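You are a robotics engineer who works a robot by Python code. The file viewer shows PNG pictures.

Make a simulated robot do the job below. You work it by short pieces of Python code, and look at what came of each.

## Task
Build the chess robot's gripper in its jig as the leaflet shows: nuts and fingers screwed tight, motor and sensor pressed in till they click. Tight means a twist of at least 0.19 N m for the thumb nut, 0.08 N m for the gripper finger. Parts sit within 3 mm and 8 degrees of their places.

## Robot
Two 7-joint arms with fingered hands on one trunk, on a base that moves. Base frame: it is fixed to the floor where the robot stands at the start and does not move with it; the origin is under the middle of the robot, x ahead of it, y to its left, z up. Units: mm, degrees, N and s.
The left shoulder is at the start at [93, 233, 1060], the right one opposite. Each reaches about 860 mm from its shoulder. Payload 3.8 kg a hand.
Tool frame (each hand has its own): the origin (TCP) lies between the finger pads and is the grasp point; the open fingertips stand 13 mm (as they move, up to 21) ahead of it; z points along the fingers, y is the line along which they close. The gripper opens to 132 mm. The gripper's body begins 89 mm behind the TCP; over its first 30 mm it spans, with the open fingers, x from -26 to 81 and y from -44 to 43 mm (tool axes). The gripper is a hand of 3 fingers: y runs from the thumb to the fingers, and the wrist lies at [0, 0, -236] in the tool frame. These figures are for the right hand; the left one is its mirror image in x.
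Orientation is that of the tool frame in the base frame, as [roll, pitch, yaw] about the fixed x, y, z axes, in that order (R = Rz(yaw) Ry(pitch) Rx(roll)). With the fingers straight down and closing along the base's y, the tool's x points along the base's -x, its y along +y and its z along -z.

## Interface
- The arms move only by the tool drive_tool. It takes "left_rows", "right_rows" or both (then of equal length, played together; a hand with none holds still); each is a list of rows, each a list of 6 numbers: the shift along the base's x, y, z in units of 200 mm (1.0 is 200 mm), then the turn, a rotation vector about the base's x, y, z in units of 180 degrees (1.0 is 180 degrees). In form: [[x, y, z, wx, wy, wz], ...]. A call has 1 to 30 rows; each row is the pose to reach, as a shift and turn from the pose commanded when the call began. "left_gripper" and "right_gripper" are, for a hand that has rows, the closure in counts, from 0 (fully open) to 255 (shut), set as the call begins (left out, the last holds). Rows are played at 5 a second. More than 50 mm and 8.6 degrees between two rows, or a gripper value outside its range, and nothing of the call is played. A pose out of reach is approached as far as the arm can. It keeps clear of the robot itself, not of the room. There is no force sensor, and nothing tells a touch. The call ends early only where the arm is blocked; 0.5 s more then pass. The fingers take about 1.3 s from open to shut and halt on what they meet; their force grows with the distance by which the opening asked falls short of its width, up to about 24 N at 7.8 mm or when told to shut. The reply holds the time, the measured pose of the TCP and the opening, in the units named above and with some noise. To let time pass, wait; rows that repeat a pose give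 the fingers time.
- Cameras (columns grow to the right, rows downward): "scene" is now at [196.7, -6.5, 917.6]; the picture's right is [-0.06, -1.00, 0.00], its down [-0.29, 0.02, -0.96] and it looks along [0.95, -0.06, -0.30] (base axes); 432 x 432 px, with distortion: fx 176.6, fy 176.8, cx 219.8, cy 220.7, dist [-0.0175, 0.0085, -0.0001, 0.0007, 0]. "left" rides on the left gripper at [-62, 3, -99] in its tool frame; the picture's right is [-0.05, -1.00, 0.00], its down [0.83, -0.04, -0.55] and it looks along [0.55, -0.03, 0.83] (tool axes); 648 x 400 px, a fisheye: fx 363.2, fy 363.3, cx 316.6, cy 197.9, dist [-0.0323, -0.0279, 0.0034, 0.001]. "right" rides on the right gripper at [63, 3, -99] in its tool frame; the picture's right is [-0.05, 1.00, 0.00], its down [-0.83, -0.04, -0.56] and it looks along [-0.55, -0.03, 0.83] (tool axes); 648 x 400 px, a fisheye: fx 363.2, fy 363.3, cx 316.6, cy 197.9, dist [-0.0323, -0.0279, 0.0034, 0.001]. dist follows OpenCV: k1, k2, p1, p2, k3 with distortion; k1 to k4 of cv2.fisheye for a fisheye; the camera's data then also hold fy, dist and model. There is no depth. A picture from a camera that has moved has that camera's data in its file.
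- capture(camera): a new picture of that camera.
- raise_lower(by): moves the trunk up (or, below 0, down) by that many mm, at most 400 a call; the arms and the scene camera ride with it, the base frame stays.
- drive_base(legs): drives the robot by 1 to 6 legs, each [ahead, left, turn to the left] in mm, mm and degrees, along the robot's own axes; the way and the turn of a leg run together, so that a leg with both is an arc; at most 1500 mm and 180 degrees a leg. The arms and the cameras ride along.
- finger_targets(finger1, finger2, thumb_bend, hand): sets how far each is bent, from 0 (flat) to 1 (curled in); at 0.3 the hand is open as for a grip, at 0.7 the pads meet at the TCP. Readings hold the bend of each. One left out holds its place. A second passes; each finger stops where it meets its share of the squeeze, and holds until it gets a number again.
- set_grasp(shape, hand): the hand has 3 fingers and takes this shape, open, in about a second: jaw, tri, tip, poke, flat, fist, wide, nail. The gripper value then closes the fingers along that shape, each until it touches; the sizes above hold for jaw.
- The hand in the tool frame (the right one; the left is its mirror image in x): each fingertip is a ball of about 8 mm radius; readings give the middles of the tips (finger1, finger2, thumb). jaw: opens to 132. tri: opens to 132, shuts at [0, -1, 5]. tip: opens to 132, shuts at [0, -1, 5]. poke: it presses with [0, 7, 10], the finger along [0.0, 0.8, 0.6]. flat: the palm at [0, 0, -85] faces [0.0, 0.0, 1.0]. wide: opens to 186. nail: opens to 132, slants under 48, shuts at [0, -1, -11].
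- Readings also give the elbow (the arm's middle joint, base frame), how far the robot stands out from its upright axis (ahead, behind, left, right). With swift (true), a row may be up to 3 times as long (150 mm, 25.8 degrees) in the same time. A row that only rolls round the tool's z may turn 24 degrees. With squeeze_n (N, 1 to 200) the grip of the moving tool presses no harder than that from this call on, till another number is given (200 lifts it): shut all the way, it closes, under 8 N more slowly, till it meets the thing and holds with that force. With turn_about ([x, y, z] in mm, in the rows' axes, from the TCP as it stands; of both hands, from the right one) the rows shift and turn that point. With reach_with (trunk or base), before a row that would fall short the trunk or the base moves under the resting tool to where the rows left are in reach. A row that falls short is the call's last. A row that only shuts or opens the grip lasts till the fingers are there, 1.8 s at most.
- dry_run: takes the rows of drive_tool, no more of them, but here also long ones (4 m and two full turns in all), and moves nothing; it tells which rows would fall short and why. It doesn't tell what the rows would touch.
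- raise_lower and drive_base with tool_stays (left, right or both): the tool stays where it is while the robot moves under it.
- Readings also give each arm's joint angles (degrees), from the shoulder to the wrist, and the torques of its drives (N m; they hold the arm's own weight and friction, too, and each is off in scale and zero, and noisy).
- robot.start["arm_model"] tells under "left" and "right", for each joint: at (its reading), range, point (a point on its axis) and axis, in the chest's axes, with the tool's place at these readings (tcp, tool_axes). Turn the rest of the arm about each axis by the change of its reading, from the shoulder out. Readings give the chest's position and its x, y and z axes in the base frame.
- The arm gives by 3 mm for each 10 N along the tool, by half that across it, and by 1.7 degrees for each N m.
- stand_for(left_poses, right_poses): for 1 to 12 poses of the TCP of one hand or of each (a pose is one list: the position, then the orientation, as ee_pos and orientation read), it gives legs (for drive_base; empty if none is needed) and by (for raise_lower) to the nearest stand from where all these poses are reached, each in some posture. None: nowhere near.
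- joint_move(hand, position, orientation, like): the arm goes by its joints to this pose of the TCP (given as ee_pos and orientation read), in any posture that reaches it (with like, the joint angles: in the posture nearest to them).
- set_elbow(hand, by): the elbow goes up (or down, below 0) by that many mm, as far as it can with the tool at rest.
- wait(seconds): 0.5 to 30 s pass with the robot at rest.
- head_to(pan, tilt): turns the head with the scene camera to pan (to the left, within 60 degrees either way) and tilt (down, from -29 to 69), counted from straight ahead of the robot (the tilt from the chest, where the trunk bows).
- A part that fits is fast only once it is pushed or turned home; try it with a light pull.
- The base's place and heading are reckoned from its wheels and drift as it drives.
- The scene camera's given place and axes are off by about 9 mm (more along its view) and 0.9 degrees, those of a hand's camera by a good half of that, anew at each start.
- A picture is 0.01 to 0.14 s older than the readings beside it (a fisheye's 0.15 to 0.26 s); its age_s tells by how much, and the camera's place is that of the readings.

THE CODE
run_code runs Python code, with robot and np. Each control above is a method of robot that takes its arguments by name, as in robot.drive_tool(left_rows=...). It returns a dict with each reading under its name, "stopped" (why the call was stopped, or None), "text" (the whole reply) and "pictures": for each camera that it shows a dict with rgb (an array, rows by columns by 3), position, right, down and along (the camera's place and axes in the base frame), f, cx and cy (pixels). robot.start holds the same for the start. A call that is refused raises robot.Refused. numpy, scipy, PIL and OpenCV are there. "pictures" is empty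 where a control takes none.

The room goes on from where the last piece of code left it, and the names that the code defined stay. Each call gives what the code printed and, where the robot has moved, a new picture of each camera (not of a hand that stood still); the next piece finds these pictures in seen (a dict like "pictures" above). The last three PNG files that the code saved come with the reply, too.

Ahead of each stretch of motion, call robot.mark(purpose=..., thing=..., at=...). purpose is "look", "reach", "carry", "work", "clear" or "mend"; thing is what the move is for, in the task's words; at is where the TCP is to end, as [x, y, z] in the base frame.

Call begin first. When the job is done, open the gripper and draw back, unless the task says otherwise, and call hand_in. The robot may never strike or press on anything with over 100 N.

Request:
begin()

```text
The code runs in /workdir/runs/start0.
time_s: 0.0
left_ee_pos: [481.9, 101.6, 1049.9]
left_orientation: [180.0, 0.0, 180.0]
left_opening: 131.9
left_shape: jaw
left_bend: [0.3, 0.3, 0.3]
left_fingertips: [[-12.0, 74.1, 4.3], [11.7, 73.9, 5.7], [-0.3, -74.9, 3.8]]
left_joint angles: [129.7, 56.0, -59.5, 93.5, -70.5, 112.2, -17.2]
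left_joint torques: [13.82, 2.48, 5.9, -1.37, -0.09, 0.14, -0.21]
left_elbow: [377.8, 352.7, 1165.7]
right_ee_pos: [351.3, -264.3, 1054.4]
right_orientation: [-179.8, 0.0, -180.0]
right_opening: 131.8
right_shape: jaw
right_bend: [0.3, 0.3, 0.3]
right_fingertips: [[11.9, 74.1, 4.8], [-12.1, 74.5, 5.2], [-0.1, -75.3, 4.0]]
right_joint angles: [16.7, 127.9, 46.2, 115.9, 134.5, -96.9, -37.2]
right_joint torques: [6.87, 5.74, 5.43, -4.51, 0.03, 0.05, 0.0]
right_elbow: [158.5, -482.9, 1235.2]
trunk travel left (down, up): [-350.0, 132.0]
robot x, y, heading: [-5.4, 0.8, -0.0]
stands out: [569.0, 280.0, 425.0, 561.0]
chest position: [46.4, 0.1, 1049.0]
chest axes: [[0.874, 0.0, -0.4859], [0.0, 1.0, 0.0], [0.4859, 0.0, 0.874]]
head pan, tilt: [-3.5, 17.2]
at 0 s; pictures: scene, right, left
```

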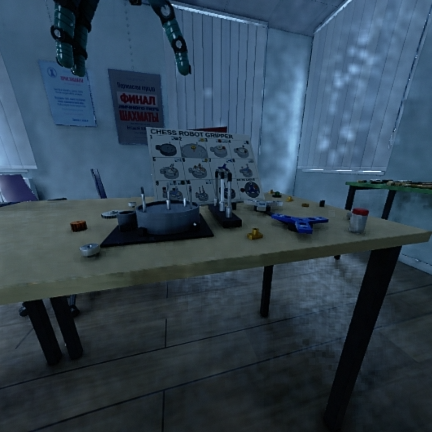

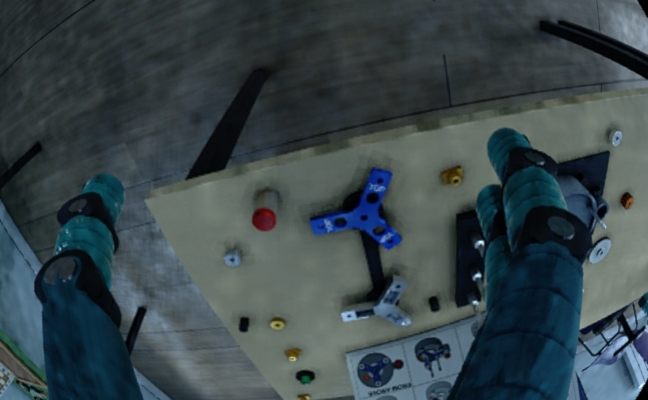

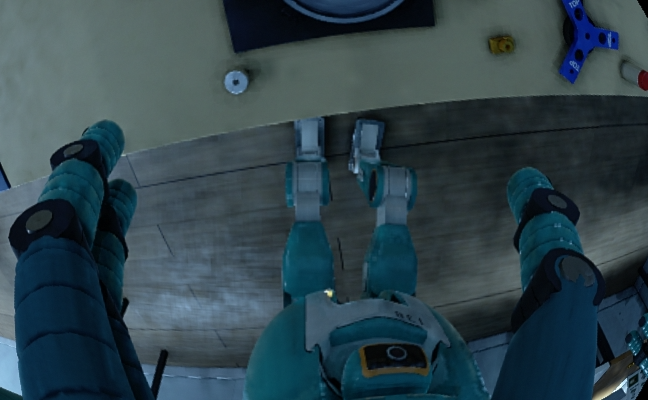

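```python
import json, cv2
from PIL import Image
s=robot.start
for k,v in s.items():
    if k not in('pictures','text'): print(k, v)
for c,p in s['pictures'].items():
    print(c,{k:(v if k!='rgb' else v.shape) for k,v in p.items()})
def up(p,box=None,k=3,name='a.png',gam=0.7):
    im=p['rgb'] if isinstance(p,dict) else p
    if box: im=im[box[1]:box[3],box[0]:box[2]]
    im=(255*(im/255.)**gam).astype(np.uint8)
    im=cv2.resize(im,None,fx=k,fy=k,interpolation=cv2.INTER_CUBIC)
    Image.fromarray(im).save(name)
up(s['pictures']['scene'],(60,110,400,290),4,'a.png')
up(s['pictures']['right'],(130,80,648,400),3,'b.png')
```

```text
stopped None
time_s 0.0
left_ee_pos [481.9, 101.6, 1049.9]
left_orientation [180.0, 0.0, 180.0]
left_opening 131.9
left_shape jaw
left_bend [0.3, 0.3, 0.3]
left_fingertips [[-12.0, 74.1, 4.3], [11.7, 73.9, 5.7], [-0.3, -74.9, 3.8]]
left_joint angles [129.7, 56.0, -59.5, 93.5, -70.5, 112.2, -17.2]
left_joint torques [13.82, 2.48, 5.9, -1.37, -0.09, 0.14, -0.21]
left_elbow [377.8, 352.7, 1165.7]
right_ee_pos [351.3, -264.3, 1054.4]
right_orientation [-179.8, 0.0, -180.0]
right_opening 131.8
right_shape jaw
right_bend [0.3, 0.3, 0.3]
right_fingertips [[11.9, 74.1, 4.8], [-12.1, 74.5, 5.2], [-0.1, -75.3, 4.0]]
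right_joint angles [16.7, 127.9, 46.2, 115.9, 134.5, -96.9, -37.2]
right_joint torques [6.87, 5.74, 5.43, -4.51, 0.03, 0.05, 0.0]
right_elbow [158.5, -482.9, 1235.2]
trunk travel left (down, up) [-350.0, 132.0]
robot x, y, heading [-5.4, 0.8, -0.0]
stands out [569.0, 280.0, 425.0, 561.0]
chest position [46.4, 0.1, 1049.0]
chest axes [[0.874, 0.0, -0.4859], [0.0, 1.0, 0.0], [0.4859, 0.0, 0.874]]
head pan, tilt [-3.5, 17.2]
arm_model {'left': {'at': [129.7, 56.01, -59.46, 93.48, -70.47, 112.21, -17.16], 'range': [[-66.0, 170.0], [-23.0, 147.0], [-147.0, 147.0], [2.0, 144.0], [-164.0, 164.0], [-115.0, 115.0], [-172.0, 172.0]], 'point': [[20.0, 173.9, 0.0], [35.7, 233.0, 31.9], [93.7, 276.7, 95.8], [231.6, 353.3, 259.9], [254.7, 280.9, 324.4], [265.7, 101.9, 418.3], [292.4, 101.9, 370.2]], 'axis': [[0.0, -0.9553, -0.2955], [-0.6387, -0.2274, 0.7351], [-0.5994, -0.4519, -0.6607], [0.7952, -0.2425, -0.5557], [-0.0544, 0.8843, -0.4637], [0.835, 0.295, 0.4646], [-0.4864, 0.0008, 0.8737]], 'slides': [False, False, False, False, False, False, False], 'tcp': [380.7, 101.8, 211.8], 'tool_axes': [[-0.8737, 0.0001, -0.4864], [0.0004, 1.0, -0.0006], [0.4864, -0.0008, -0.8737]]}, 'right': {'at': [16.71, 127.87, 46.24, 115.86, 134.52, -96.95, -37.19], 'range': [[-66.0, 170.0], [-23.0, 147.0], [-147.0, 147.0], [2.0, 144.0], [-164.0, 164.0], [-115.0, 115.0], [-172.0, 172.0]], 'point': [[20.0, -173.9, 0.0], [25.9, -242.7, 0.8], [16.0, -319.4, 58.8], [7.0, -484.0, 215.8], [54.7, -423.5, 279.1], [148.9, -263.5, 359.7], [175.6, -263.5, 311.6]], 'axis': [[0.0, -0.9553, 0.2955], [-0.9578, -0.085, -0.2747], [-0.1015, -0.7938, 0.5996], [-0.8778, 0.3551, 0.3215], [0.4656, 0.7905, 0.3979], [0.6959, -0.6048, 0.3872], [0.4864, 0.0003, -0.8737]], 'slides': [False, False, False, False, False, False, False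], 'tcp': [263.8, -263.4, 153.1], 'tool_axes': [[-0.8737, 0.0003, -0.4864], [0.0002, 1.0, 0.0004], [0.4864, 0.0003, -0.8737]]}}
scene {'position': array([196.7,  -6.5, 917.6]), 'right': array([-0.0609, -0.9981,  0.    ]), 'down': array([-0.2949,  0.018 , -0.9553]), 'along': array([ 0.9536, -0.0582, -0.2955]), 'f': 176.6, 'cx': 219.8, 'cy': 220.7, 'fy': 176.8, 'dist': array([-0.0175,  0.0085, -0.0001,  0.0007,  0.    ]), 'model': 'radial', 'age_s': 0.042, 'rgb': (432, 432, 3)}
right {'position': array([ 288.8, -259.6, 1152.7]), 'right': array([0.0517, 0.9986, 0.0016]), 'down': array([ 0.8298, -0.0439,  0.5564]), 'along': array([ 0.5557, -0.0274, -0.8309]), 'f': 363.2, 'cx': 316.6, 'cy': 197.9, 'fy': 363.3, 'dist': array([-0.0323, -0.0279,  0.0034,  0.001 ]), 'model': 'fisheye', 'age_s': 0.233, 'rgb': (400, 648, 3)}
left {'position': array([ 544.3,  104.7, 1148.1]), 'right': array([ 5.330e-02, -9.986e-01,  8.000e-04]), 'down': array([-0.8312, -0.0438,  0.5541]), 'along': array([-0.5533, -0.0302, -0.8324]), 'f': 363.2, 'cx': 316.6, 'cy': 197.9, 'fy': 363.3, 'dist': array([-0.0323, -0.0279,  0.0034,  0.001 ]), 'model': 'fisheye', 'age_s': 0.154, 'rgb': (400, 648, 3)}
at 0 s; pictures: a.png, b.png
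```

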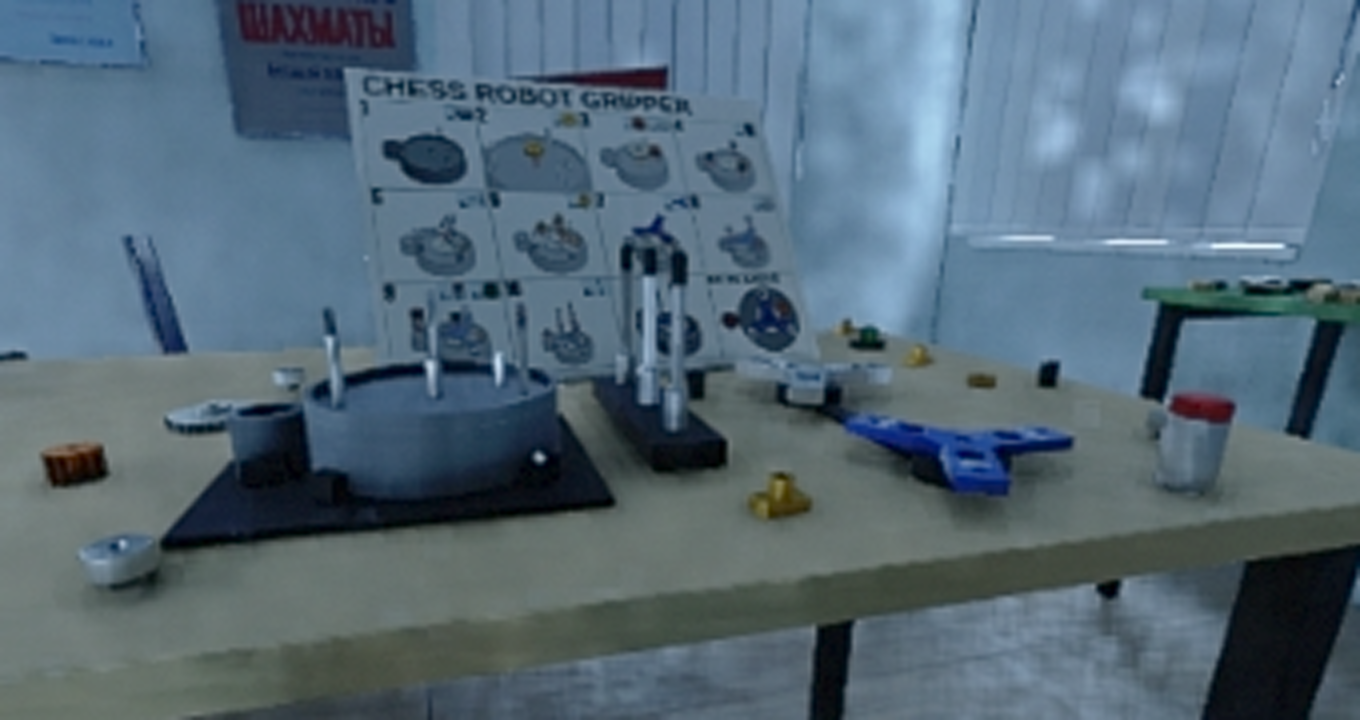

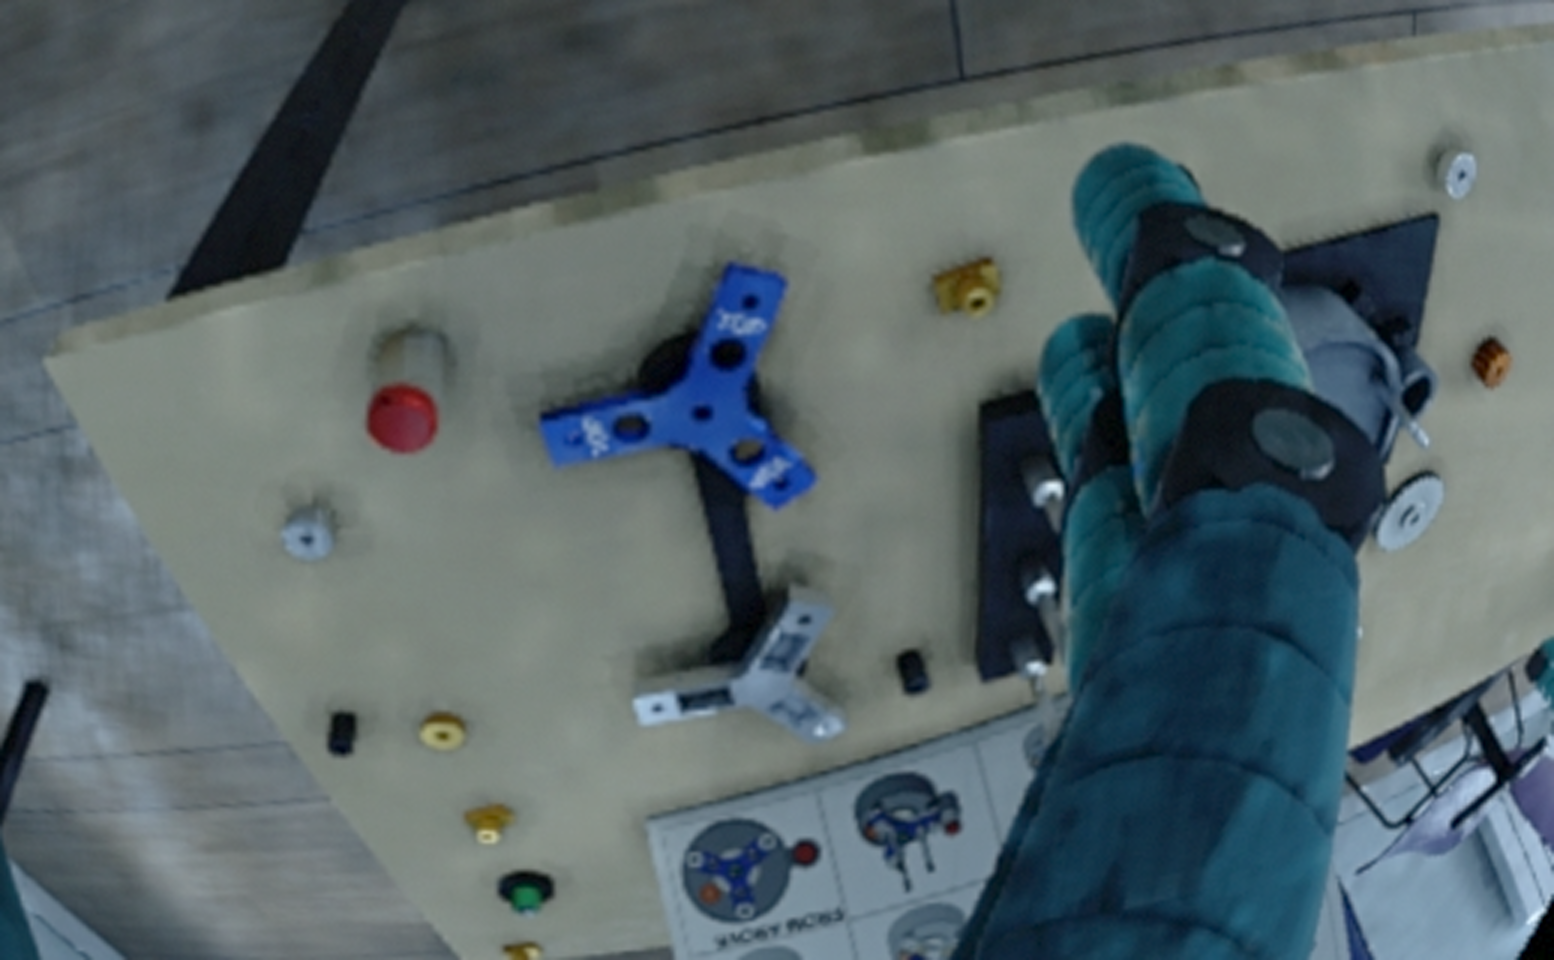

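```python
from scipy.spatial.transform import Rotation as Ro
def Kd(p):
    return np.array([[p['f'],0,p['cx']],[0,p.get('fy',p['f']),p['cy']],[0,0,1.]]),np.array(p['dist'],float)
def Rc(p): return np.array([p['right'],p['down'],p['along']],float).T
def ray(p,u,v):
    K,d=Kd(p); pt=np.array([[[u,v]]],float)
    if p['model']=='fisheye':
        x=(u-K[0,2])/K[0,0]; y=(v-K[1,2])/K[1,1]; td=np.hypot(x,y); t=td
        for i in range(20):
            t=td/(1+d[0]*t**2+d[1]*t**4+d[2]*t**6+d[3]*t**8)
        r=np.array([np.sin(t)*x/max(td,1e-9),np.sin(t)*y/max(td,1e-9),np.cos(t)])
    else:
        n=cv2.undistortPoints(pt,K,d)[0,0]; r=np.array([n[0],n[1],1.])
    r=Rc(p)@r
    return np.array(p['position'],float),r/np.linalg.norm(r)
def proj(p,X):
    X=np.atleast_2d(np.array(X,float)); K,d=Kd(p)
    c=(X-np.array(p['position']))@Rc(p)
    if p['model']=='fisheye':
        rr=np.hypot(c[:,0],c[:,1]); t=np.arctan2(rr,c[:,2]); td=t*(1+d[0]*t**2+d[1]*t**4+d[2]*t**6+d[3]*t**8)
        s_=td/np.maximum(rr,1e-9)
        return np.stack([K[0,0]*c[:,0]*s_+K[0,2],K[1,1]*c[:,1]*s_+K[1,2]],1)
    return cv2.projectPoints(c.reshape(-1,1,3),np.zeros(3),np.zeros(3),K,d)[0][:,0]
def onz(p,u,v,z):
    o,r=ray(p,u,v); return o+r*(z-o[2])/r[2]
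def tri(obs):
    A=np.zeros((3,3));b=np.zeros(3);rs=[]
    for p,u,v in obs:
        o,r=ray(p,u,v);M=np.eye(3)-np.outer(r,r);A+=M;b+=M@o;rs.append((o,r))
    X=np.linalg.solve(A,b)
    return X,[round(float(np.linalg.norm(np.cross(X-o,r))),1) for o,r in rs]
P0=s['pictures'];S,L,R=P0['scene'],P0['left'],P0['right']
np.set_printoptions(precision=1,suppress=True)
print(tri([(S,90,246.5),(L,236,81.5),(R,616,137.5)]))
print(tri([(S,255,229),(L,506,45),(R,456,180)]))
print(tri([(S,360,210.5),(R,264,219.5)]))
print('leaflet low right',tri([(S,264.5,200),(R,346,352.5)]))
print('jig corner',tri([(S,101,246),(L,234,53),(R,609,151.5)]))
print('jig corner',tri([(S,213,236),(L,435,26)]))
print('table corner',tri([(S,432,231),(R,145,199)]))
```

```text
(array([447.7, 175.8, 798.2]), [4.5, 4.1, 6.1])
(array([514.1, -97.6, 797.1]), [4.7, 0.8, 5.1])
(array([ 537.8, -329.1,  826.3]), [4.6, 4.6])
leaflet low right (array([ 892.9, -232.6,  784.6]), [2.4, 2.4])
jig corner (array([476.2, 179.2, 786.6]), [4.1, 4.9, 5.0])
jig corner (array([518. , -14.4, 787.6]), [1.7, 1.7])
table corner (array([ 531.6, -502.7,  779.2]), [3.6, 3.6])
at 0 s; pictures: none, as the robot has not moved
```

```python
def b2(u,v): return (130+(u+.5)/3-.5,80+(v+.5)/3-.5)
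def a2(u,v): return (60+(u+.5)/4-.5,110+(v+.5)/4-.5)
for n,(u,v),z in [('motor',(402,420),826),('nut silver',(306,538),795),('black1',(342,733),790),('brass washer',(442,731),785),('brass wing2',(488,820),787),('sensor',(526,890),790),('brass wing3',(522,955),787),('blue',(702,412),805),('grey',(765,690),805),('black2',(912,672),790),('wing1',(965,290),787),('silver2',(1460,172),797),('orange',(1490,362),790),('disc',(1410,512),787),('f1',(1045,490),815),('f2',(1042,588),815),('f3',(1030,660),815),('lf',(650,820),782),('lf2',(1060,705),782)]:
    X=onz(R,*b2(u,v),z); print(n,X, proj(S,X)[0])
print(onz(S,*a2(288,385),783), onz(S,*a2(375,385),783))
for u,v in [(0,305),(100,286),(200,270),(300,254),(430,232)]: print(onz(S,u,v,780))
up(L,(150,0,648,400),2,'a.png')
```

```text
motor [ 533.9 -332.1  826. ] [365.2 212.2]
nut silver [ 623.4 -393.9  795. ] [355.8 214.8]
black1 [ 782.2 -408.6  790. ] [323.6 204.2]
brass washer [ 786.2 -351.9  785. ] [307.3 205.6]
brass wing2 [ 881.8 -335.5  787. ] [290.8 200.1]
sensor [ 975.4 -318.7  790. ] [278.1 195.6]
brass wing3 [1099.2 -331.5  787. ] [271.6 192.4]
blue [ 551.9 -215.9  805. ] [305.7 220.3]
grey [ 734.6 -176.7  805. ] [263.3 203.5]
black2 [749.9 -90.7 790. ] [235.4 207.4]
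wing1 [ 510.3 -104.7  787. ] [260.4 236.4]
silver2 [443.4 168.9 797. ] [ 92.2 251.4]
orange [565.1 270.2 790. ] [ 79.7 229.3]
disc [680.5 255.8 787. ] [114.4 215.9]
f1 [598.7 -58.6 815. ] [231.4 211.6]
f2 [663.9 -43.2 815. ] [222.8 205.7]
f3 [720.3 -34.7 815. ] [218.6 201.8]
lf [ 896.  -233.5  782. ] [264.9 200.9]
lf2 [813.1  22.7 782. ] [201.  206.1]
[828.2 269.6 783. ] [823.1 191.7 783. ]
[358.9 212.8 780. ]
[383.7 127.  780. ]
[411.6   7.9 780. ]
[ 448.2 -153.7  780. ]
[ 528.8 -488.6  780. ]
at 0 s; pictures: a.png
```

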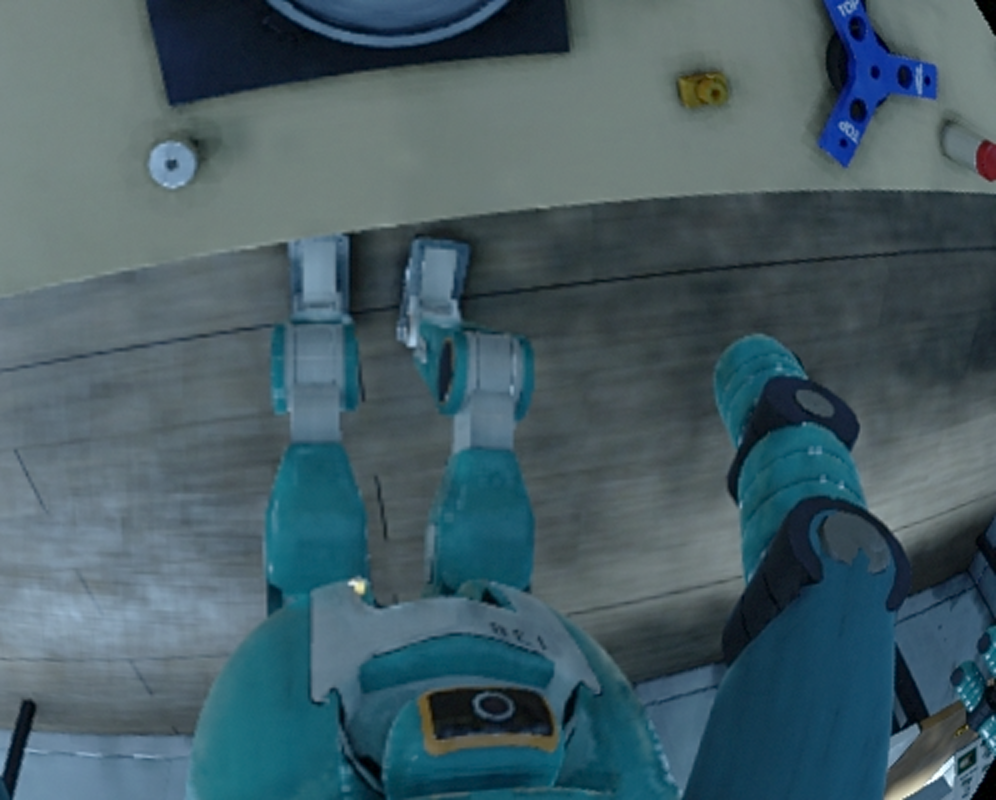

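```python
from scipy.spatial.transform import Slerp
from scipy.interpolate import PchipInterpolator
def RM(rpy): return Ro.from_euler('xyz',rpy,degrees=True)
def Rz(a): return Ro.from_euler('z',a,degrees=True)
def Ry(a): return Ro.from_euler('y',a,degrees=True)
def Rx(a): return Ro.from_euler('x',a,degrees=True)
DOWN=RM([180,0,180])
def RD(yaw=0,pitch=0): return Rz(yaw)*Ry(-pitch)*DOWN   # pitch>0: fingers point forward
cmd={h:[np.array(s[h+'_ee_pos'],float),RM(s[h+'_orientation'])] for h in('left','right')}
cmd['right'][1]=RM([-179.9,0,180]); last=s; PICS=[]
def sync(h,r=None):
    r=r or last; cmd[h]=[np.array(r[h+'_ee_pos'],float),RM(r[h+'_orientation'])]
def plan(h,wps,v=40,w=7.5,n=None,ease=True):
    p0,R0=cmd[h]; Ps=[p0];Rs=[R0]
    for p,Rr in wps:
        Ps.append(Ps[-1] if p is None else np.array(p,float)); Rs.append(Rs[-1] if Rr is None else Rr)
    d=[max(np.linalg.norm(Ps[i+1]-Ps[i])/v,np.degrees((Rs[i+1]*Rs[i].inv()).magnitude())/w,1e-3) for i in range(len(Ps)-1)]
    T=np.r_[0,np.cumsum(d)]
    fp=PchipInterpolator(T,np.array(Ps)) if len(Ps)>2 else (lambda t:Ps[0]+np.outer(np.atleast_1d(t)/T[-1],Ps[1]-Ps[0]))
    fr=Slerp(T,Ro.concatenate(Rs))
    N=n or max(1,int(np.ceil(T[-1]+(1.5 if ease and T[-1]>2 else 0))))
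    while True:
        if ease and N>3:
            k=np.arange(N)+.5; vel=np.minimum(1,np.minimum(k,N-k)/1.6); u=np.cumsum(vel)/vel.sum()
        else: u=np.arange(1,N+1)/N
        t=np.clip(u*T[-1],0,T[-1]); PP=fp(t); RR=fr(t)
        A=np.vstack([p0,PP]); RA=Ro.concatenate([R0,RR])
        if np.linalg.norm(np.diff(A,axis=0),axis=1).max()<49 and np.degrees((RA[1:]*RA[:-1].inv()).magnitude()).max()<8.5: break
        N+=1
    return [(PP[i],RR[i]) for i in range(N)]
def torows(h,poses):
    p0,R0=cmd[h]
    return [list(map(float,np.r_[(p-p0)/200,(Rr*R0.inv()).as_rotvec()/np.pi])) for p,Rr in poses]
def show(r,hs=('left','right')):
    print('t',r['time_s'],'stopped',r['stopped'])
    for h in hs:
        if h+'_ee_pos' in r: print(' ',h,r[h+'_ee_pos'],r[h+'_orientation'],'open',r[h+'_opening'],'q',r[h+'_joint angles'],'err',np.array(r[h+'_ee_pos'])-cmd[h][0])
def play(poses,grip={},quiet=False,**kw):
    global last
    N=max(len(v) for v in poses.values())
    poses={h:v+[v[-1]]*(N-len(v)) for h,v in poses.items()}
    for i in range(0,N,30):
        a=dict(kw)
        for h,v in poses.items():
            a[h+'_rows']=torows(h,v[i:i+30])
            if i==0 and grip.get(h) is not None: a[h+'_gripper']=grip[h]
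        r=robot.drive_tool(**a); last=r
        for h,v in poses.items():
            cmd[h]=[np.array(v[i:i+30][-1][0]),v[i:i+30][-1][1]]
        for c,p in r['pictures'].items(): p['cam']=c;p['t']=r['time_s'];p['rd']={k:v for k,v in r.items() if k not in('pictures','text')};PICS.append(p)
        if r['stopped']:
            print('STOPPED',r['text'])
            for h in poses: sync(h,r)
            break
    if not quiet: show(r,list(poses))
    return r
def go(h,wps,g=None,v=40,w=7.5,n=None,hold=0,ease=True,**kw):
    ps=plan(h,wps,v,w,n,ease); ps+= [ps[-1]]*hold
    return play({h:ps},{h:g},**kw)
def dry(h,wps):
    r=robot.dry_run(**{h+'_rows':torows(h,plan(h,wps)[-30:])}); print(r['text'][:900])
dry('right',[([560,-200,1030],RD(8,12)),([745,-60,985],RD(13,36))])
```

```text
right hand would fall short: row 7, 8, 9, 10, 11, 12, 13 (row 7: joint 2 at its end (1 is at the shoulder); short by 31.0 mm and 2.0 degrees; another posture of the arm reaches the last pose; with reach_with the robot looks for a place from which the rows are in reach)
right fingertips at the last pose, as now bent (base frame): [[722.0, 11.0, 974.0], [741.0, 16.0, 988.0], [765.0, -132.0, 982.0]]
at 0 s; pictures: scene
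```

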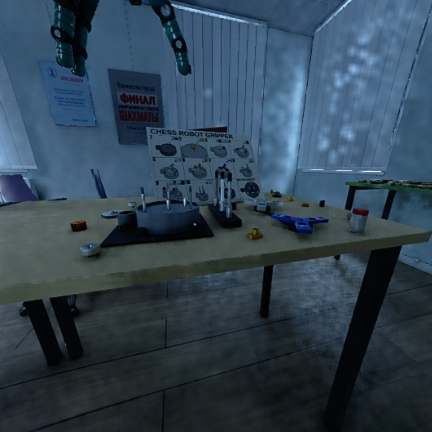

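```python
AM=s['arm_model']
def fk(h,q,r=None,full=False):
    r=r or last
    m=AM[h]; Rr=np.eye(3); t=np.zeros(3); pts=[];axs=[]
    for i in range(7):
        a=np.array(m['axis'][i]);a=a/np.linalg.norm(a); p=np.array(m['point'][i])
        pts.append(Rr@p+t); axs.append(Rr@a)
        Ri=Ro.from_rotvec(a*np.radians(q[i]-m['at'][i])).as_matrix()
        t=Rr@(p-Ri@p)+t; Rr=Rr@Ri
    P=Rr@np.array(m['tcp'])+t; A=Rr@np.array(m['tool_axes']).T
    C=np.array(r['chest axes']).T; c=np.array(r['chest position'])
    if full: return C@P+c,C@A,np.array(pts)@C.T+c,np.array(axs)@C.T
    return C@P+c,C@A
for h in('left','right'):
    P,A,pts,axs=fk(h,s[h+'_joint angles'],full=True); print(P,A.round(2),pts)
dry('right',[([560,-200,1030],RD(8,25)),([745,-60,985],RD(13,36))])
dry('right',[([560,-240,1000],RD(8,25)),([745,-60,985],RD(13,36))])
print(robot.stand_for(right_poses=[[745,-60,985]+list(RD(13,36).as_euler('xyz',degrees=True))])['text'])
for P in ([590,105,830],[780,-350,790],[880,-335,790],[975,-318,790],[1099,-331,790],[534,-332,810],[735,-177,805]):
    print(P,robot.stand_for(right_poses=[P+[180,0,180]])['text'])
```

```text
[ 482.1  101.9 1048.9] [[-1.  0.  0.]
 [ 0.  1. -0.]
 [-0.  0. -1.]] [[  63.9  174.  1039.3]
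 [  93.1  233.1 1059.5]
 [ 174.9  276.8 1087.2]
 [ 375.1  353.3 1163.6]
 [ 426.7  280.9 1208.7]
 [ 481.9  101.8 1285.2]
 [ 481.8  101.9 1230.2]]
[ 351.4 -263.2 1054.3] [[-1.  0.  0.]
 [ 0.  1. -0.]
 [-0. -0. -1.]] [[  63.9 -173.8 1039.3]
 [  69.4 -242.6 1037.1]
 [  89.  -319.3 1092.7]
 [ 157.4 -483.8 1234.3]
 [ 229.9 -423.2 1266.3]
 [ 351.4 -263.2 1290.7]
 [ 351.3 -263.2 1235.7]]
right hand would fall short: row 8, 9, 10, 11, 12, 13 (row 8: joint 2 at its end (1 is at the shoulder); short by 12.0 mm and 0.0 degrees; another posture of the arm reaches the last pose; with reach_with the robot looks for a place from which the rows are in reach)
right fingertips at the last pose, as now bent (base frame): [[722.0, 11.0, 974.0], [741.0, 16.0, 988.0], [765.0, -132.0, 982.0]]
right hand would fall short: row 10, 11, 12, 13, 14 (row 10: joint 2 at its end (1 is at the shoulder); short by 34.0 mm and 2.0 degrees; another posture of the arm reaches the last pose; with reach_with the robot looks for a place from which the rows are in reach)
right fingertips at the last pose, as now bent (base frame): [[722.0, 11.0, 974.0], [741.0, 16.0, 988.0], [765.0, -132.0, 982.0]]
legs: [[75.0, 75.0, 0.0]]
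by: 0.0
[590, 105, 830] legs: [[75.0, 150.0, 0.0]]
by: 0.0
[780, -350, 790] legs: [[225.0, 0.0, 0.0]]
by: 0.0
[880, -335, 790] legs: [[300.0, 0.0, 0.0], [0.0, 0.0, 15.0]]
by: 0.0
[975, -318, 790] legs: [[300.0, -75.0, 0.0], [0.0, 0.0, 30.0]]
by: 0.0
[1099, -331, 790] legs: [[1200.0, 375.0, 0.0]]
by: 100.0
[534, -332, 810] legs: []
by: 0.0
[735, -177, 805] legs: [[225.0, 0.0, 0.0]]
by: 0.0
at 0 s; pictures: scene
```

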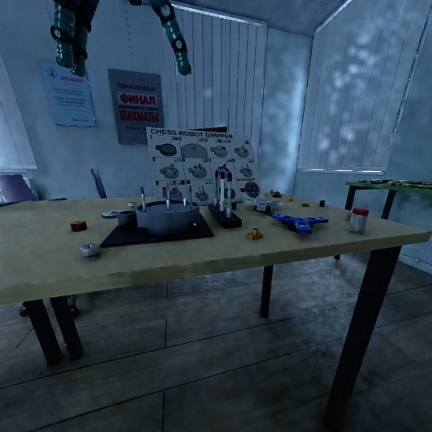

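```python
print(proj(L,S['position']))
for n,u,v in [('torso sil',360,292),('torso sil',330,292),('thigh',310,222),('knee',310,162),('foot',310,118),('cam top',395,345)]:
    print(n,[onz(L,u,v,z) for z in (900,780,740,500,300,30)])
up(L,(220,100,520,400),3,'a.png')
# table legs
for u,v in [(330,428),(265,315),(75,358),(52,362)]: print(onz(S,u,v,0))
```

```text
[[396.4 341.5]]
torso sil [array([265.6,  44.9, 900. ]), array([130.8,  16. , 780. ]), array([ 85.9,   6.3, 740. ]), array([-183.7,  -51.5,  500. ]), array([-408.4,  -99.7,  300. ]), array([-711.7, -164.8,   30. ])]
torso sil [array([264.7,  75.9, 900. ]), array([129.4,  61.9, 780. ]), array([ 84.3,  57.3, 740. ]), array([-186.1,   29.4,  500. ]), array([-411.6,    6.1,  300. ]), array([-715.9,  -25.3,   30. ])]
thigh [array([354.2, 100. , 900. ]), array([262.3,  97.8, 780. ]), array([231.7,  97. , 740. ]), array([ 47.8,  92.5, 500. ]), array([-105.4,   88.8,  300. ]), array([-312.3,   83.7,   30. ])]
knee [array([412.4, 102.6, 900. ]), array([348.6, 101.5, 780. ]), array([327.3, 101.2, 740. ]), array([199.7,  99.1, 500. ]), array([ 93.4,  97.4, 300. ]), array([-50.2,  95.1,  30. ])]
foot [array([448.8, 104.2, 900. ]), array([402.6, 104. , 780. ]), array([387.2, 103.9, 740. ]), array([294.9, 103.4, 500. ]), array([217.9, 103. , 300. ]), array([114. , 102.5,  30. ])]
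cam top [array([162., -15., 900.]), array([-22.9, -72.8, 780. ]), array([-84.5, -92.1, 740. ]), array([-454.3, -207.9,  500. ]), array([-762.5, -304.3,  300. ]), array([-1178.5,  -434.5,    30. ])]
[ 564.1 -433.6    0. ]
[1082.9 -353.1    0. ]
[875.4 681.4   0. ]
[863.7 780.3   0. ]
at 0 s; pictures: a.png
```

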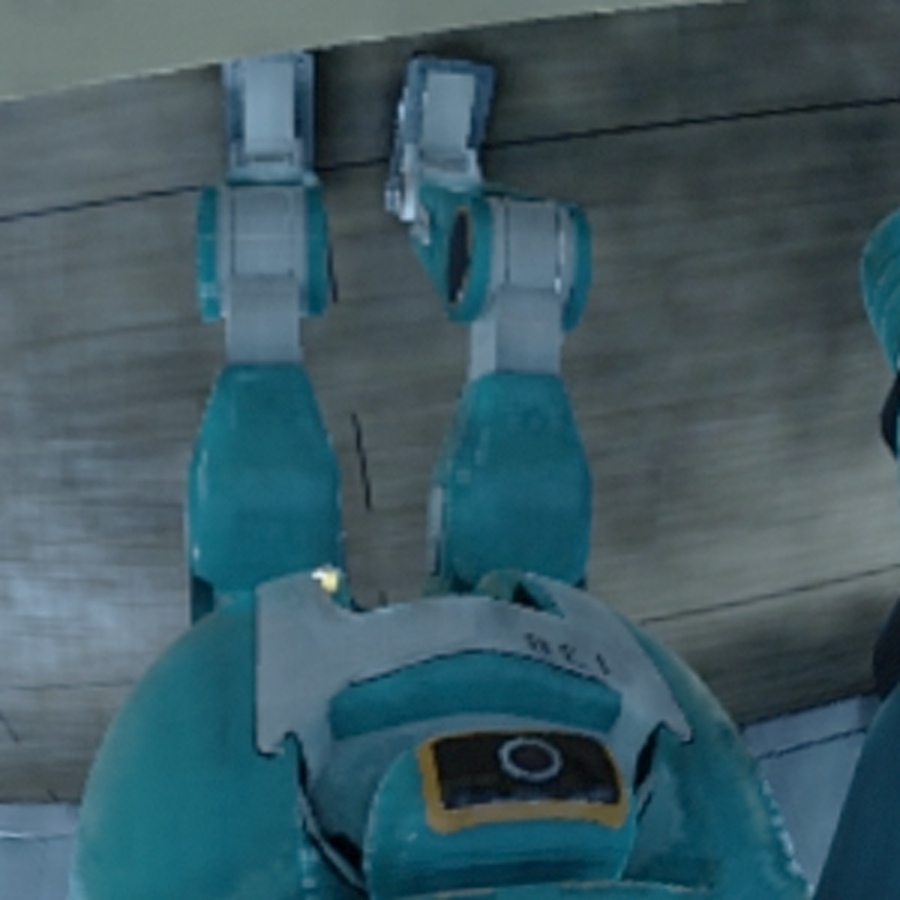

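```python
from scipy.optimize import least_squares
def chest_at(x,y,hd,r=None,dz=0):
    r=r or last
    x0,y0,h0=r['robot x, y, heading']
    C=np.array(r['chest axes']); c=np.array(r['chest position'])
    Rr=Rz(hd-h0)
    return {'chest axes':Rr.apply(C),'chest position':Rr.apply(c-[x0,y0,0])+[x,y,dz]}
def rot(a,t):
    K=np.array([[0,-a[2],a[1]],[a[2],0,-a[0]],[-a[1],a[0],0]]);return np.eye(3)+np.sin(t)*K+(1-np.cos(t))*K@K
for h in AM:
    AM[h]['ax']=[np.array(a)/np.linalg.norm(a) for a in AM[h]['axis']];AM[h]['pt']=[np.array(a) for a in AM[h]['point']]
def fk(h,q,r=None,full=False):
    r=r or last
    m=AM[h]; Rr=np.eye(3); t=np.zeros(3); pts=[];axs=[]
    for i in range(7):
        a=m['ax'][i]; p=m['pt'][i]
        pts.append(Rr@p+t); axs.append(Rr@a)
        Ri=rot(a,np.radians(q[i]-m['at'][i]))
        t=Rr@(p-Ri@p)+t; Rr=Rr@Ri
    P=Rr@np.array(m['tcp'])+t; A=Rr@np.array(m['tool_axes']).T
    C=np.array(r['chest axes']).T; c=np.array(r['chest position'])
    if full: return C@P+c,C@A,np.array(pts)@C.T+c,np.array(axs)@C.T
    return C@P+c,C@A
def ik(h,P,Rr,q0,r=None,marg=3,it=60):
    lo,hi=np.array(AM[h]['range']).T; lo=lo+marg;hi=hi-marg; q=np.clip(np.array(q0,float),lo,hi); Rt=Rr.as_matrix()
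    for i in range(it):
        p,A,pts,axs=fk(h,q,r,True)
        e=np.r_[P-p,200*Ro.from_matrix(Rt@A.T).as_rotvec()]
        if np.linalg.norm(e)<0.3: break
        J=np.vstack([np.cross(axs,p-pts).T,200*axs.T])
        free=np.ones(7,bool)
        for k in range(3):
            Jf=J*free; dq=np.degrees(Jf.T@np.linalg.solve(Jf@Jf.T+100*np.eye(6),e))
            bad=((q<=lo+1e-6)&(dq<0))|((q>=hi-1e-6)&(dq>0))
            if not bad.any():break
            free&=~bad
        dq*=min(1,15/max(np.abs(dq).max(),1e-9)); q=np.clip(q+dq,lo,hi)
    return q,np.linalg.norm(e),pts[3]
rng=np.random.default_rng(0)
def iks(h,P,Rr,r=None,n=12):
    lo,hi=np.array(AM[h]['range']).T;out=[]
    for i in range(n):
        q,e,el=ik(h,np.array(P,float),Rr,lo+(hi-lo)*rng.uniform(.15,.85,7),r)
        if e<1: out.append((float(np.minimum(q-lo,hi-q).min()),q,el))
    return sorted(out,key=lambda x:-x[0])
def nt(n,t,z=0): return Rz(13).apply([n,t,z])
b=nt(230,-150); print(b); rr=chest_at(b[0],b[1],13)
for h,name,P in [('right','jig',nt(598,-30,850)),('right','jighi',nt(598,-30,950)),('right','motor',nt(445,-444,810)),('right','wing1',nt(474,-217,790)),('right','wing2',nt(784,-525,790)),('right','sensor',nt(879,-530,790)),('right','grey',nt(676,-337,800)),('left','jig',nt(598,-30,850)),('left','s2',nt(470,65,790)),('left','s3',nt(867,77,790)),('left','rack',nt(630,-192,880))]:
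    o=iks(h,P,RD(13),rr); print(h,name,len(o)); 
    for x in o[:3]: print('    ',round(x[0]),x[1],x[2])
```

```text
[257.8 -94.4   0. ]
right jig 3
     7 [ 109.2   14.7  -58.4   99.2   81.1 -108.2   14.2] [ 693.3 -160.8  997.9]
     7 [ 111.3   16.   -60.7   99.3  -96.8  105.5 -165.4] [ 696.8 -163.5 1010.5]
     3 [ 167.    14.7 -121.7   99.2  145.1  -45.9  -11.3] [ 579.5 -125.7 1276.3]
right jighi 3
     11 [ 127.4   20.5  -60.5   95.    99.3 -103.9   14.4] [ 695.7 -163.7 1110. ]
     5 [ 133.3   23.6  -67.9   95.2  -74.9   96.6 -167.2] [ 691.9 -172.7 1144.4]
     4 [ 136.2   24.7  -71.5   95.3  -72.2   93.3 -168.2] [ 688.2 -176.  1160.4]
right motor 0
right wing1 0
right wing2 8
     42 [112.5  84.3 -93.7  91.1 101.  -73.5 -60.4] [ 651.  -507.9 1105.6]
     28 [ 86.8  81.  -56.9  90.6 -90.2  86.9 120.8] [ 647.  -519.6 1042.9]
     27 [ 85.3  80.4 -54.5  90.5  88.9 -87.9 -59.2] [ 646.9 -519.6 1038. ]
right sensor 9
     25 [ 97.5  64.5 -61.2  58.5 -94.2  89.8 105.9] [ 700.7 -436.5 1029.4]
     23 [115.1  11.   98.3  58.8  98.8  91.9  45. ] [ 707.8 -185.7 1021.3]
     22 [113.8  10.8  95.6  58.7 101.2  93.3  45.3] [ 707.5 -186.9 1015. ]
right grey 10
     22 [114.7  74.7 -87.1 122.5  93.1 -76.6 -17.3] [ 683.1 -463.1 1103.7]
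     15 [  83.5   65.6  -46.5  121.6   83.5 -100.4  -18.1] [ 679.3 -465.9  986. ]
     10 [ 83.3  65.5 -46.3 121.7 -96.6 100.6 161.9] [ 679.1 -465.9  985.2]
left jig 3
     10 [103.   62.6 -59.  134.5 -84.8  96.6   5.3] [ 520.8  394.  1049.6]
     9 [106.   63.9 -62.7 134.6 -84.1  93.8   5.1] [ 519.3  395.  1063.5]
     4 [ 166.    56.1 -134.2  134.1  -65.5   45.2   -8.4] [ 484.   300.  1287.6]
left s2 0
left s3 11
     27 [104.3  56.4 -69.6  71.  -91.9  88.1 -52.1] [ 545.2  368.4 1037.1]
     16 [  94.    50.9  -48.    70.7 -106.5   99.3  -53.9] [544.8 359.5 986.8]
     13 [  92.1   49.3  -43.5   70.7   70.1 -101.7  125.3] [545.1 355.6 976.1]
left rack 3
     22 [121.8  36.  -70.6 108.2 -82.3  93.4   9.4] [ 609.2  249.  1094.6]
     4 [107.7  28.2 -53.4 107.7 -93.1 111.   10.1] [ 613.5  231.2 1011.3]
     3 [ 166.9   29.6 -124.3  107.8  139.2  -48.6  164.8] [ 527.5  155.2 1296.6]
at 0 s; pictures: none, as the robot has not moved
```

```python
def after(r):
    global last
    last=r
    for c,p in r['pictures'].items(): p['cam']=c;p['t']=r['time_s'];p['rd']={k:v for k,v in r.items() if k not in('pictures','text')};PICS.append(p)
def leg_to(x,y,hd):
    x0,y0,h0=last['robot x, y, heading']; th=hd-h0
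    d=Rz(-h0-th/2).apply([x-x0,y-y0,0]); k=np.sinc(np.radians(th/2)/np.pi)
    return [float(d[0]/k),float(d[1]/k),float(th)]
def drive(x,y,hd,**kw):
    r=robot.drive_base(legs=[leg_to(x,y,hd)],**kw); after(r); sync('left');sync('right'); show(r); print(r['robot x, y, heading'],r['chest position'],r['stands out']); return r
b=nt(140,-120)
robot.mark(purpose='reach',thing='stand at the table before the jig and leaflet',at=[float(x) for x in nt(497,-385,1054)])
r=drive(b[0],b[1],13)
print(r['text'])
```

```text
t 1.9 stopped None
  left [618.2, 121.5, 1049.1] [180.0, 0.0, -167.0] open 131.9 q [129.7, 56.0, -59.5, 93.5, -70.5, 112.2, -17.2] err [0. 0. 0.]
  right [571.2, -263.4, 1054.7] [-179.9, 0.0, -167.0] open 131.8 q [16.7, 127.9, 46.2, 115.9, 134.5, -96.9, -37.2] err [0. 0. 0.]
[170.0, -86.3, 13.0] [216.4, -75.9, 1048.6] [570.0, 280.0, 425.0, 561.0]
time_s: 1.9
left_ee_pos: [618.2, 121.5, 1049.1]
left_orientation: [180.0, 0.0, -167.0]
left_opening: 131.9
left_shape: jaw
left_bend: [0.3, 0.3, 0.3]
left_fingertips: [[-12.0, 74.1, 4.3], [11.7, 73.9, 5.7], [-0.3, -74.9, 3.8]]
left_joint angles: [129.7, 56.0, -59.5, 93.5, -70.5, 112.2, -17.2]
left_joint torques: [13.93, 2.53, 5.89, -1.38, -0.08, 0.16, -0.2]
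left_elbow: [454.7, 346.0, 1163.5]
right_ee_pos: [571.2, -263.4, 1054.7]
right_orientation: [-179.9, 0.0, -167.0]
right_opening: 131.8
right_shape: jaw
right_bend: [0.3, 0.3, 0.3]
right_fingertips: [[11.9, 74.1, 4.8], [-12.1, 74.5, 5.2], [-0.1, -75.3, 4.0]]
right_joint angles: [16.7, 127.9, 46.2, 115.9, 134.5, -96.9, -37.2]
right_joint torques: [7.33, 5.66, 5.42, -4.52, 0.01, 0.01, -0.02]
right_elbow: [431.8, -521.8, 1235.7]
trunk travel left (down, up): [-350.0, 132.0]
robot x, y, heading: [170.0, -86.3, 13.0]
stands out: [570.0, 280.0, 425.0, 561.0]
chest position: [216.4, -75.9, 1048.6]
chest axes: [[0.8518, 0.195, -0.4862], [-0.223, 0.9748, 0.0002], [0.474, 0.1082, 0.8738]]
head pan, tilt: [-3.5, 17.2]
at 2 s; pictures: scene, right, left
```

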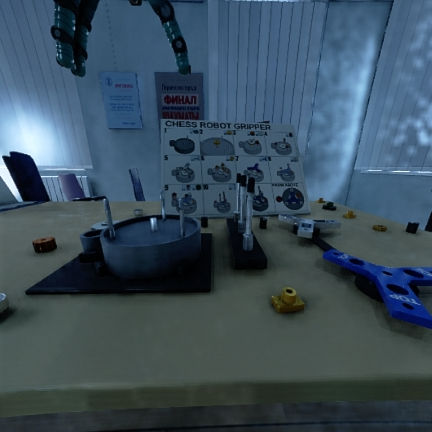

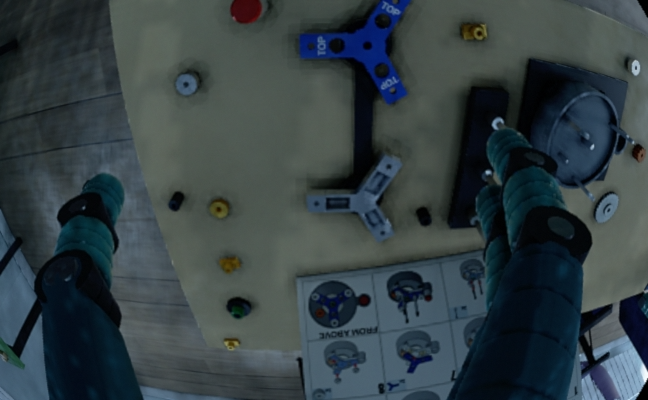

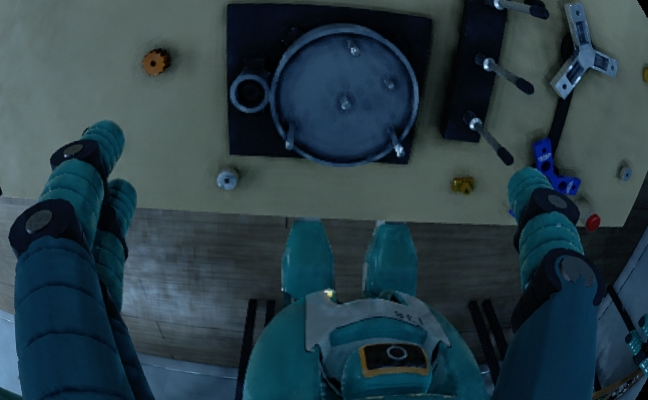

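```python
P1=dict(seen);S1,L1,R1=P1['scene'],P1['left'],P1['right']
def avg(cam,n=6):
    ps=[robot.capture(camera=cam)['pictures'][cam] for i in range(n)]
    p=dict(ps[-1]); p['rgb']=np.mean([q['rgb'] for q in ps],0)
    for k in('position','right','down','along'): p[k]=np.mean([q[k] for q in ps],0)
    p['cam']=cam; p['cmd']={h:list(cmd[h]) for h in cmd}
    return p
S1=avg('scene');R1=avg('right');L1=avg('left')
up(S1,(150,110,320,230),8,'a.png')
up(R1,(140,0,648,400),3,'b.png')
up(L1,(130,0,648,240),3,'c.png')
print(tri([(S1,310,213),(R1,297,277)]))
print(robot.capture(camera='scene')['text'])
```

```text
(array([ 899.2, -231.6,  783.3]), [5.4, 5.4])
taken
at 2 s; pictures: a.png, b.png, c.png
```

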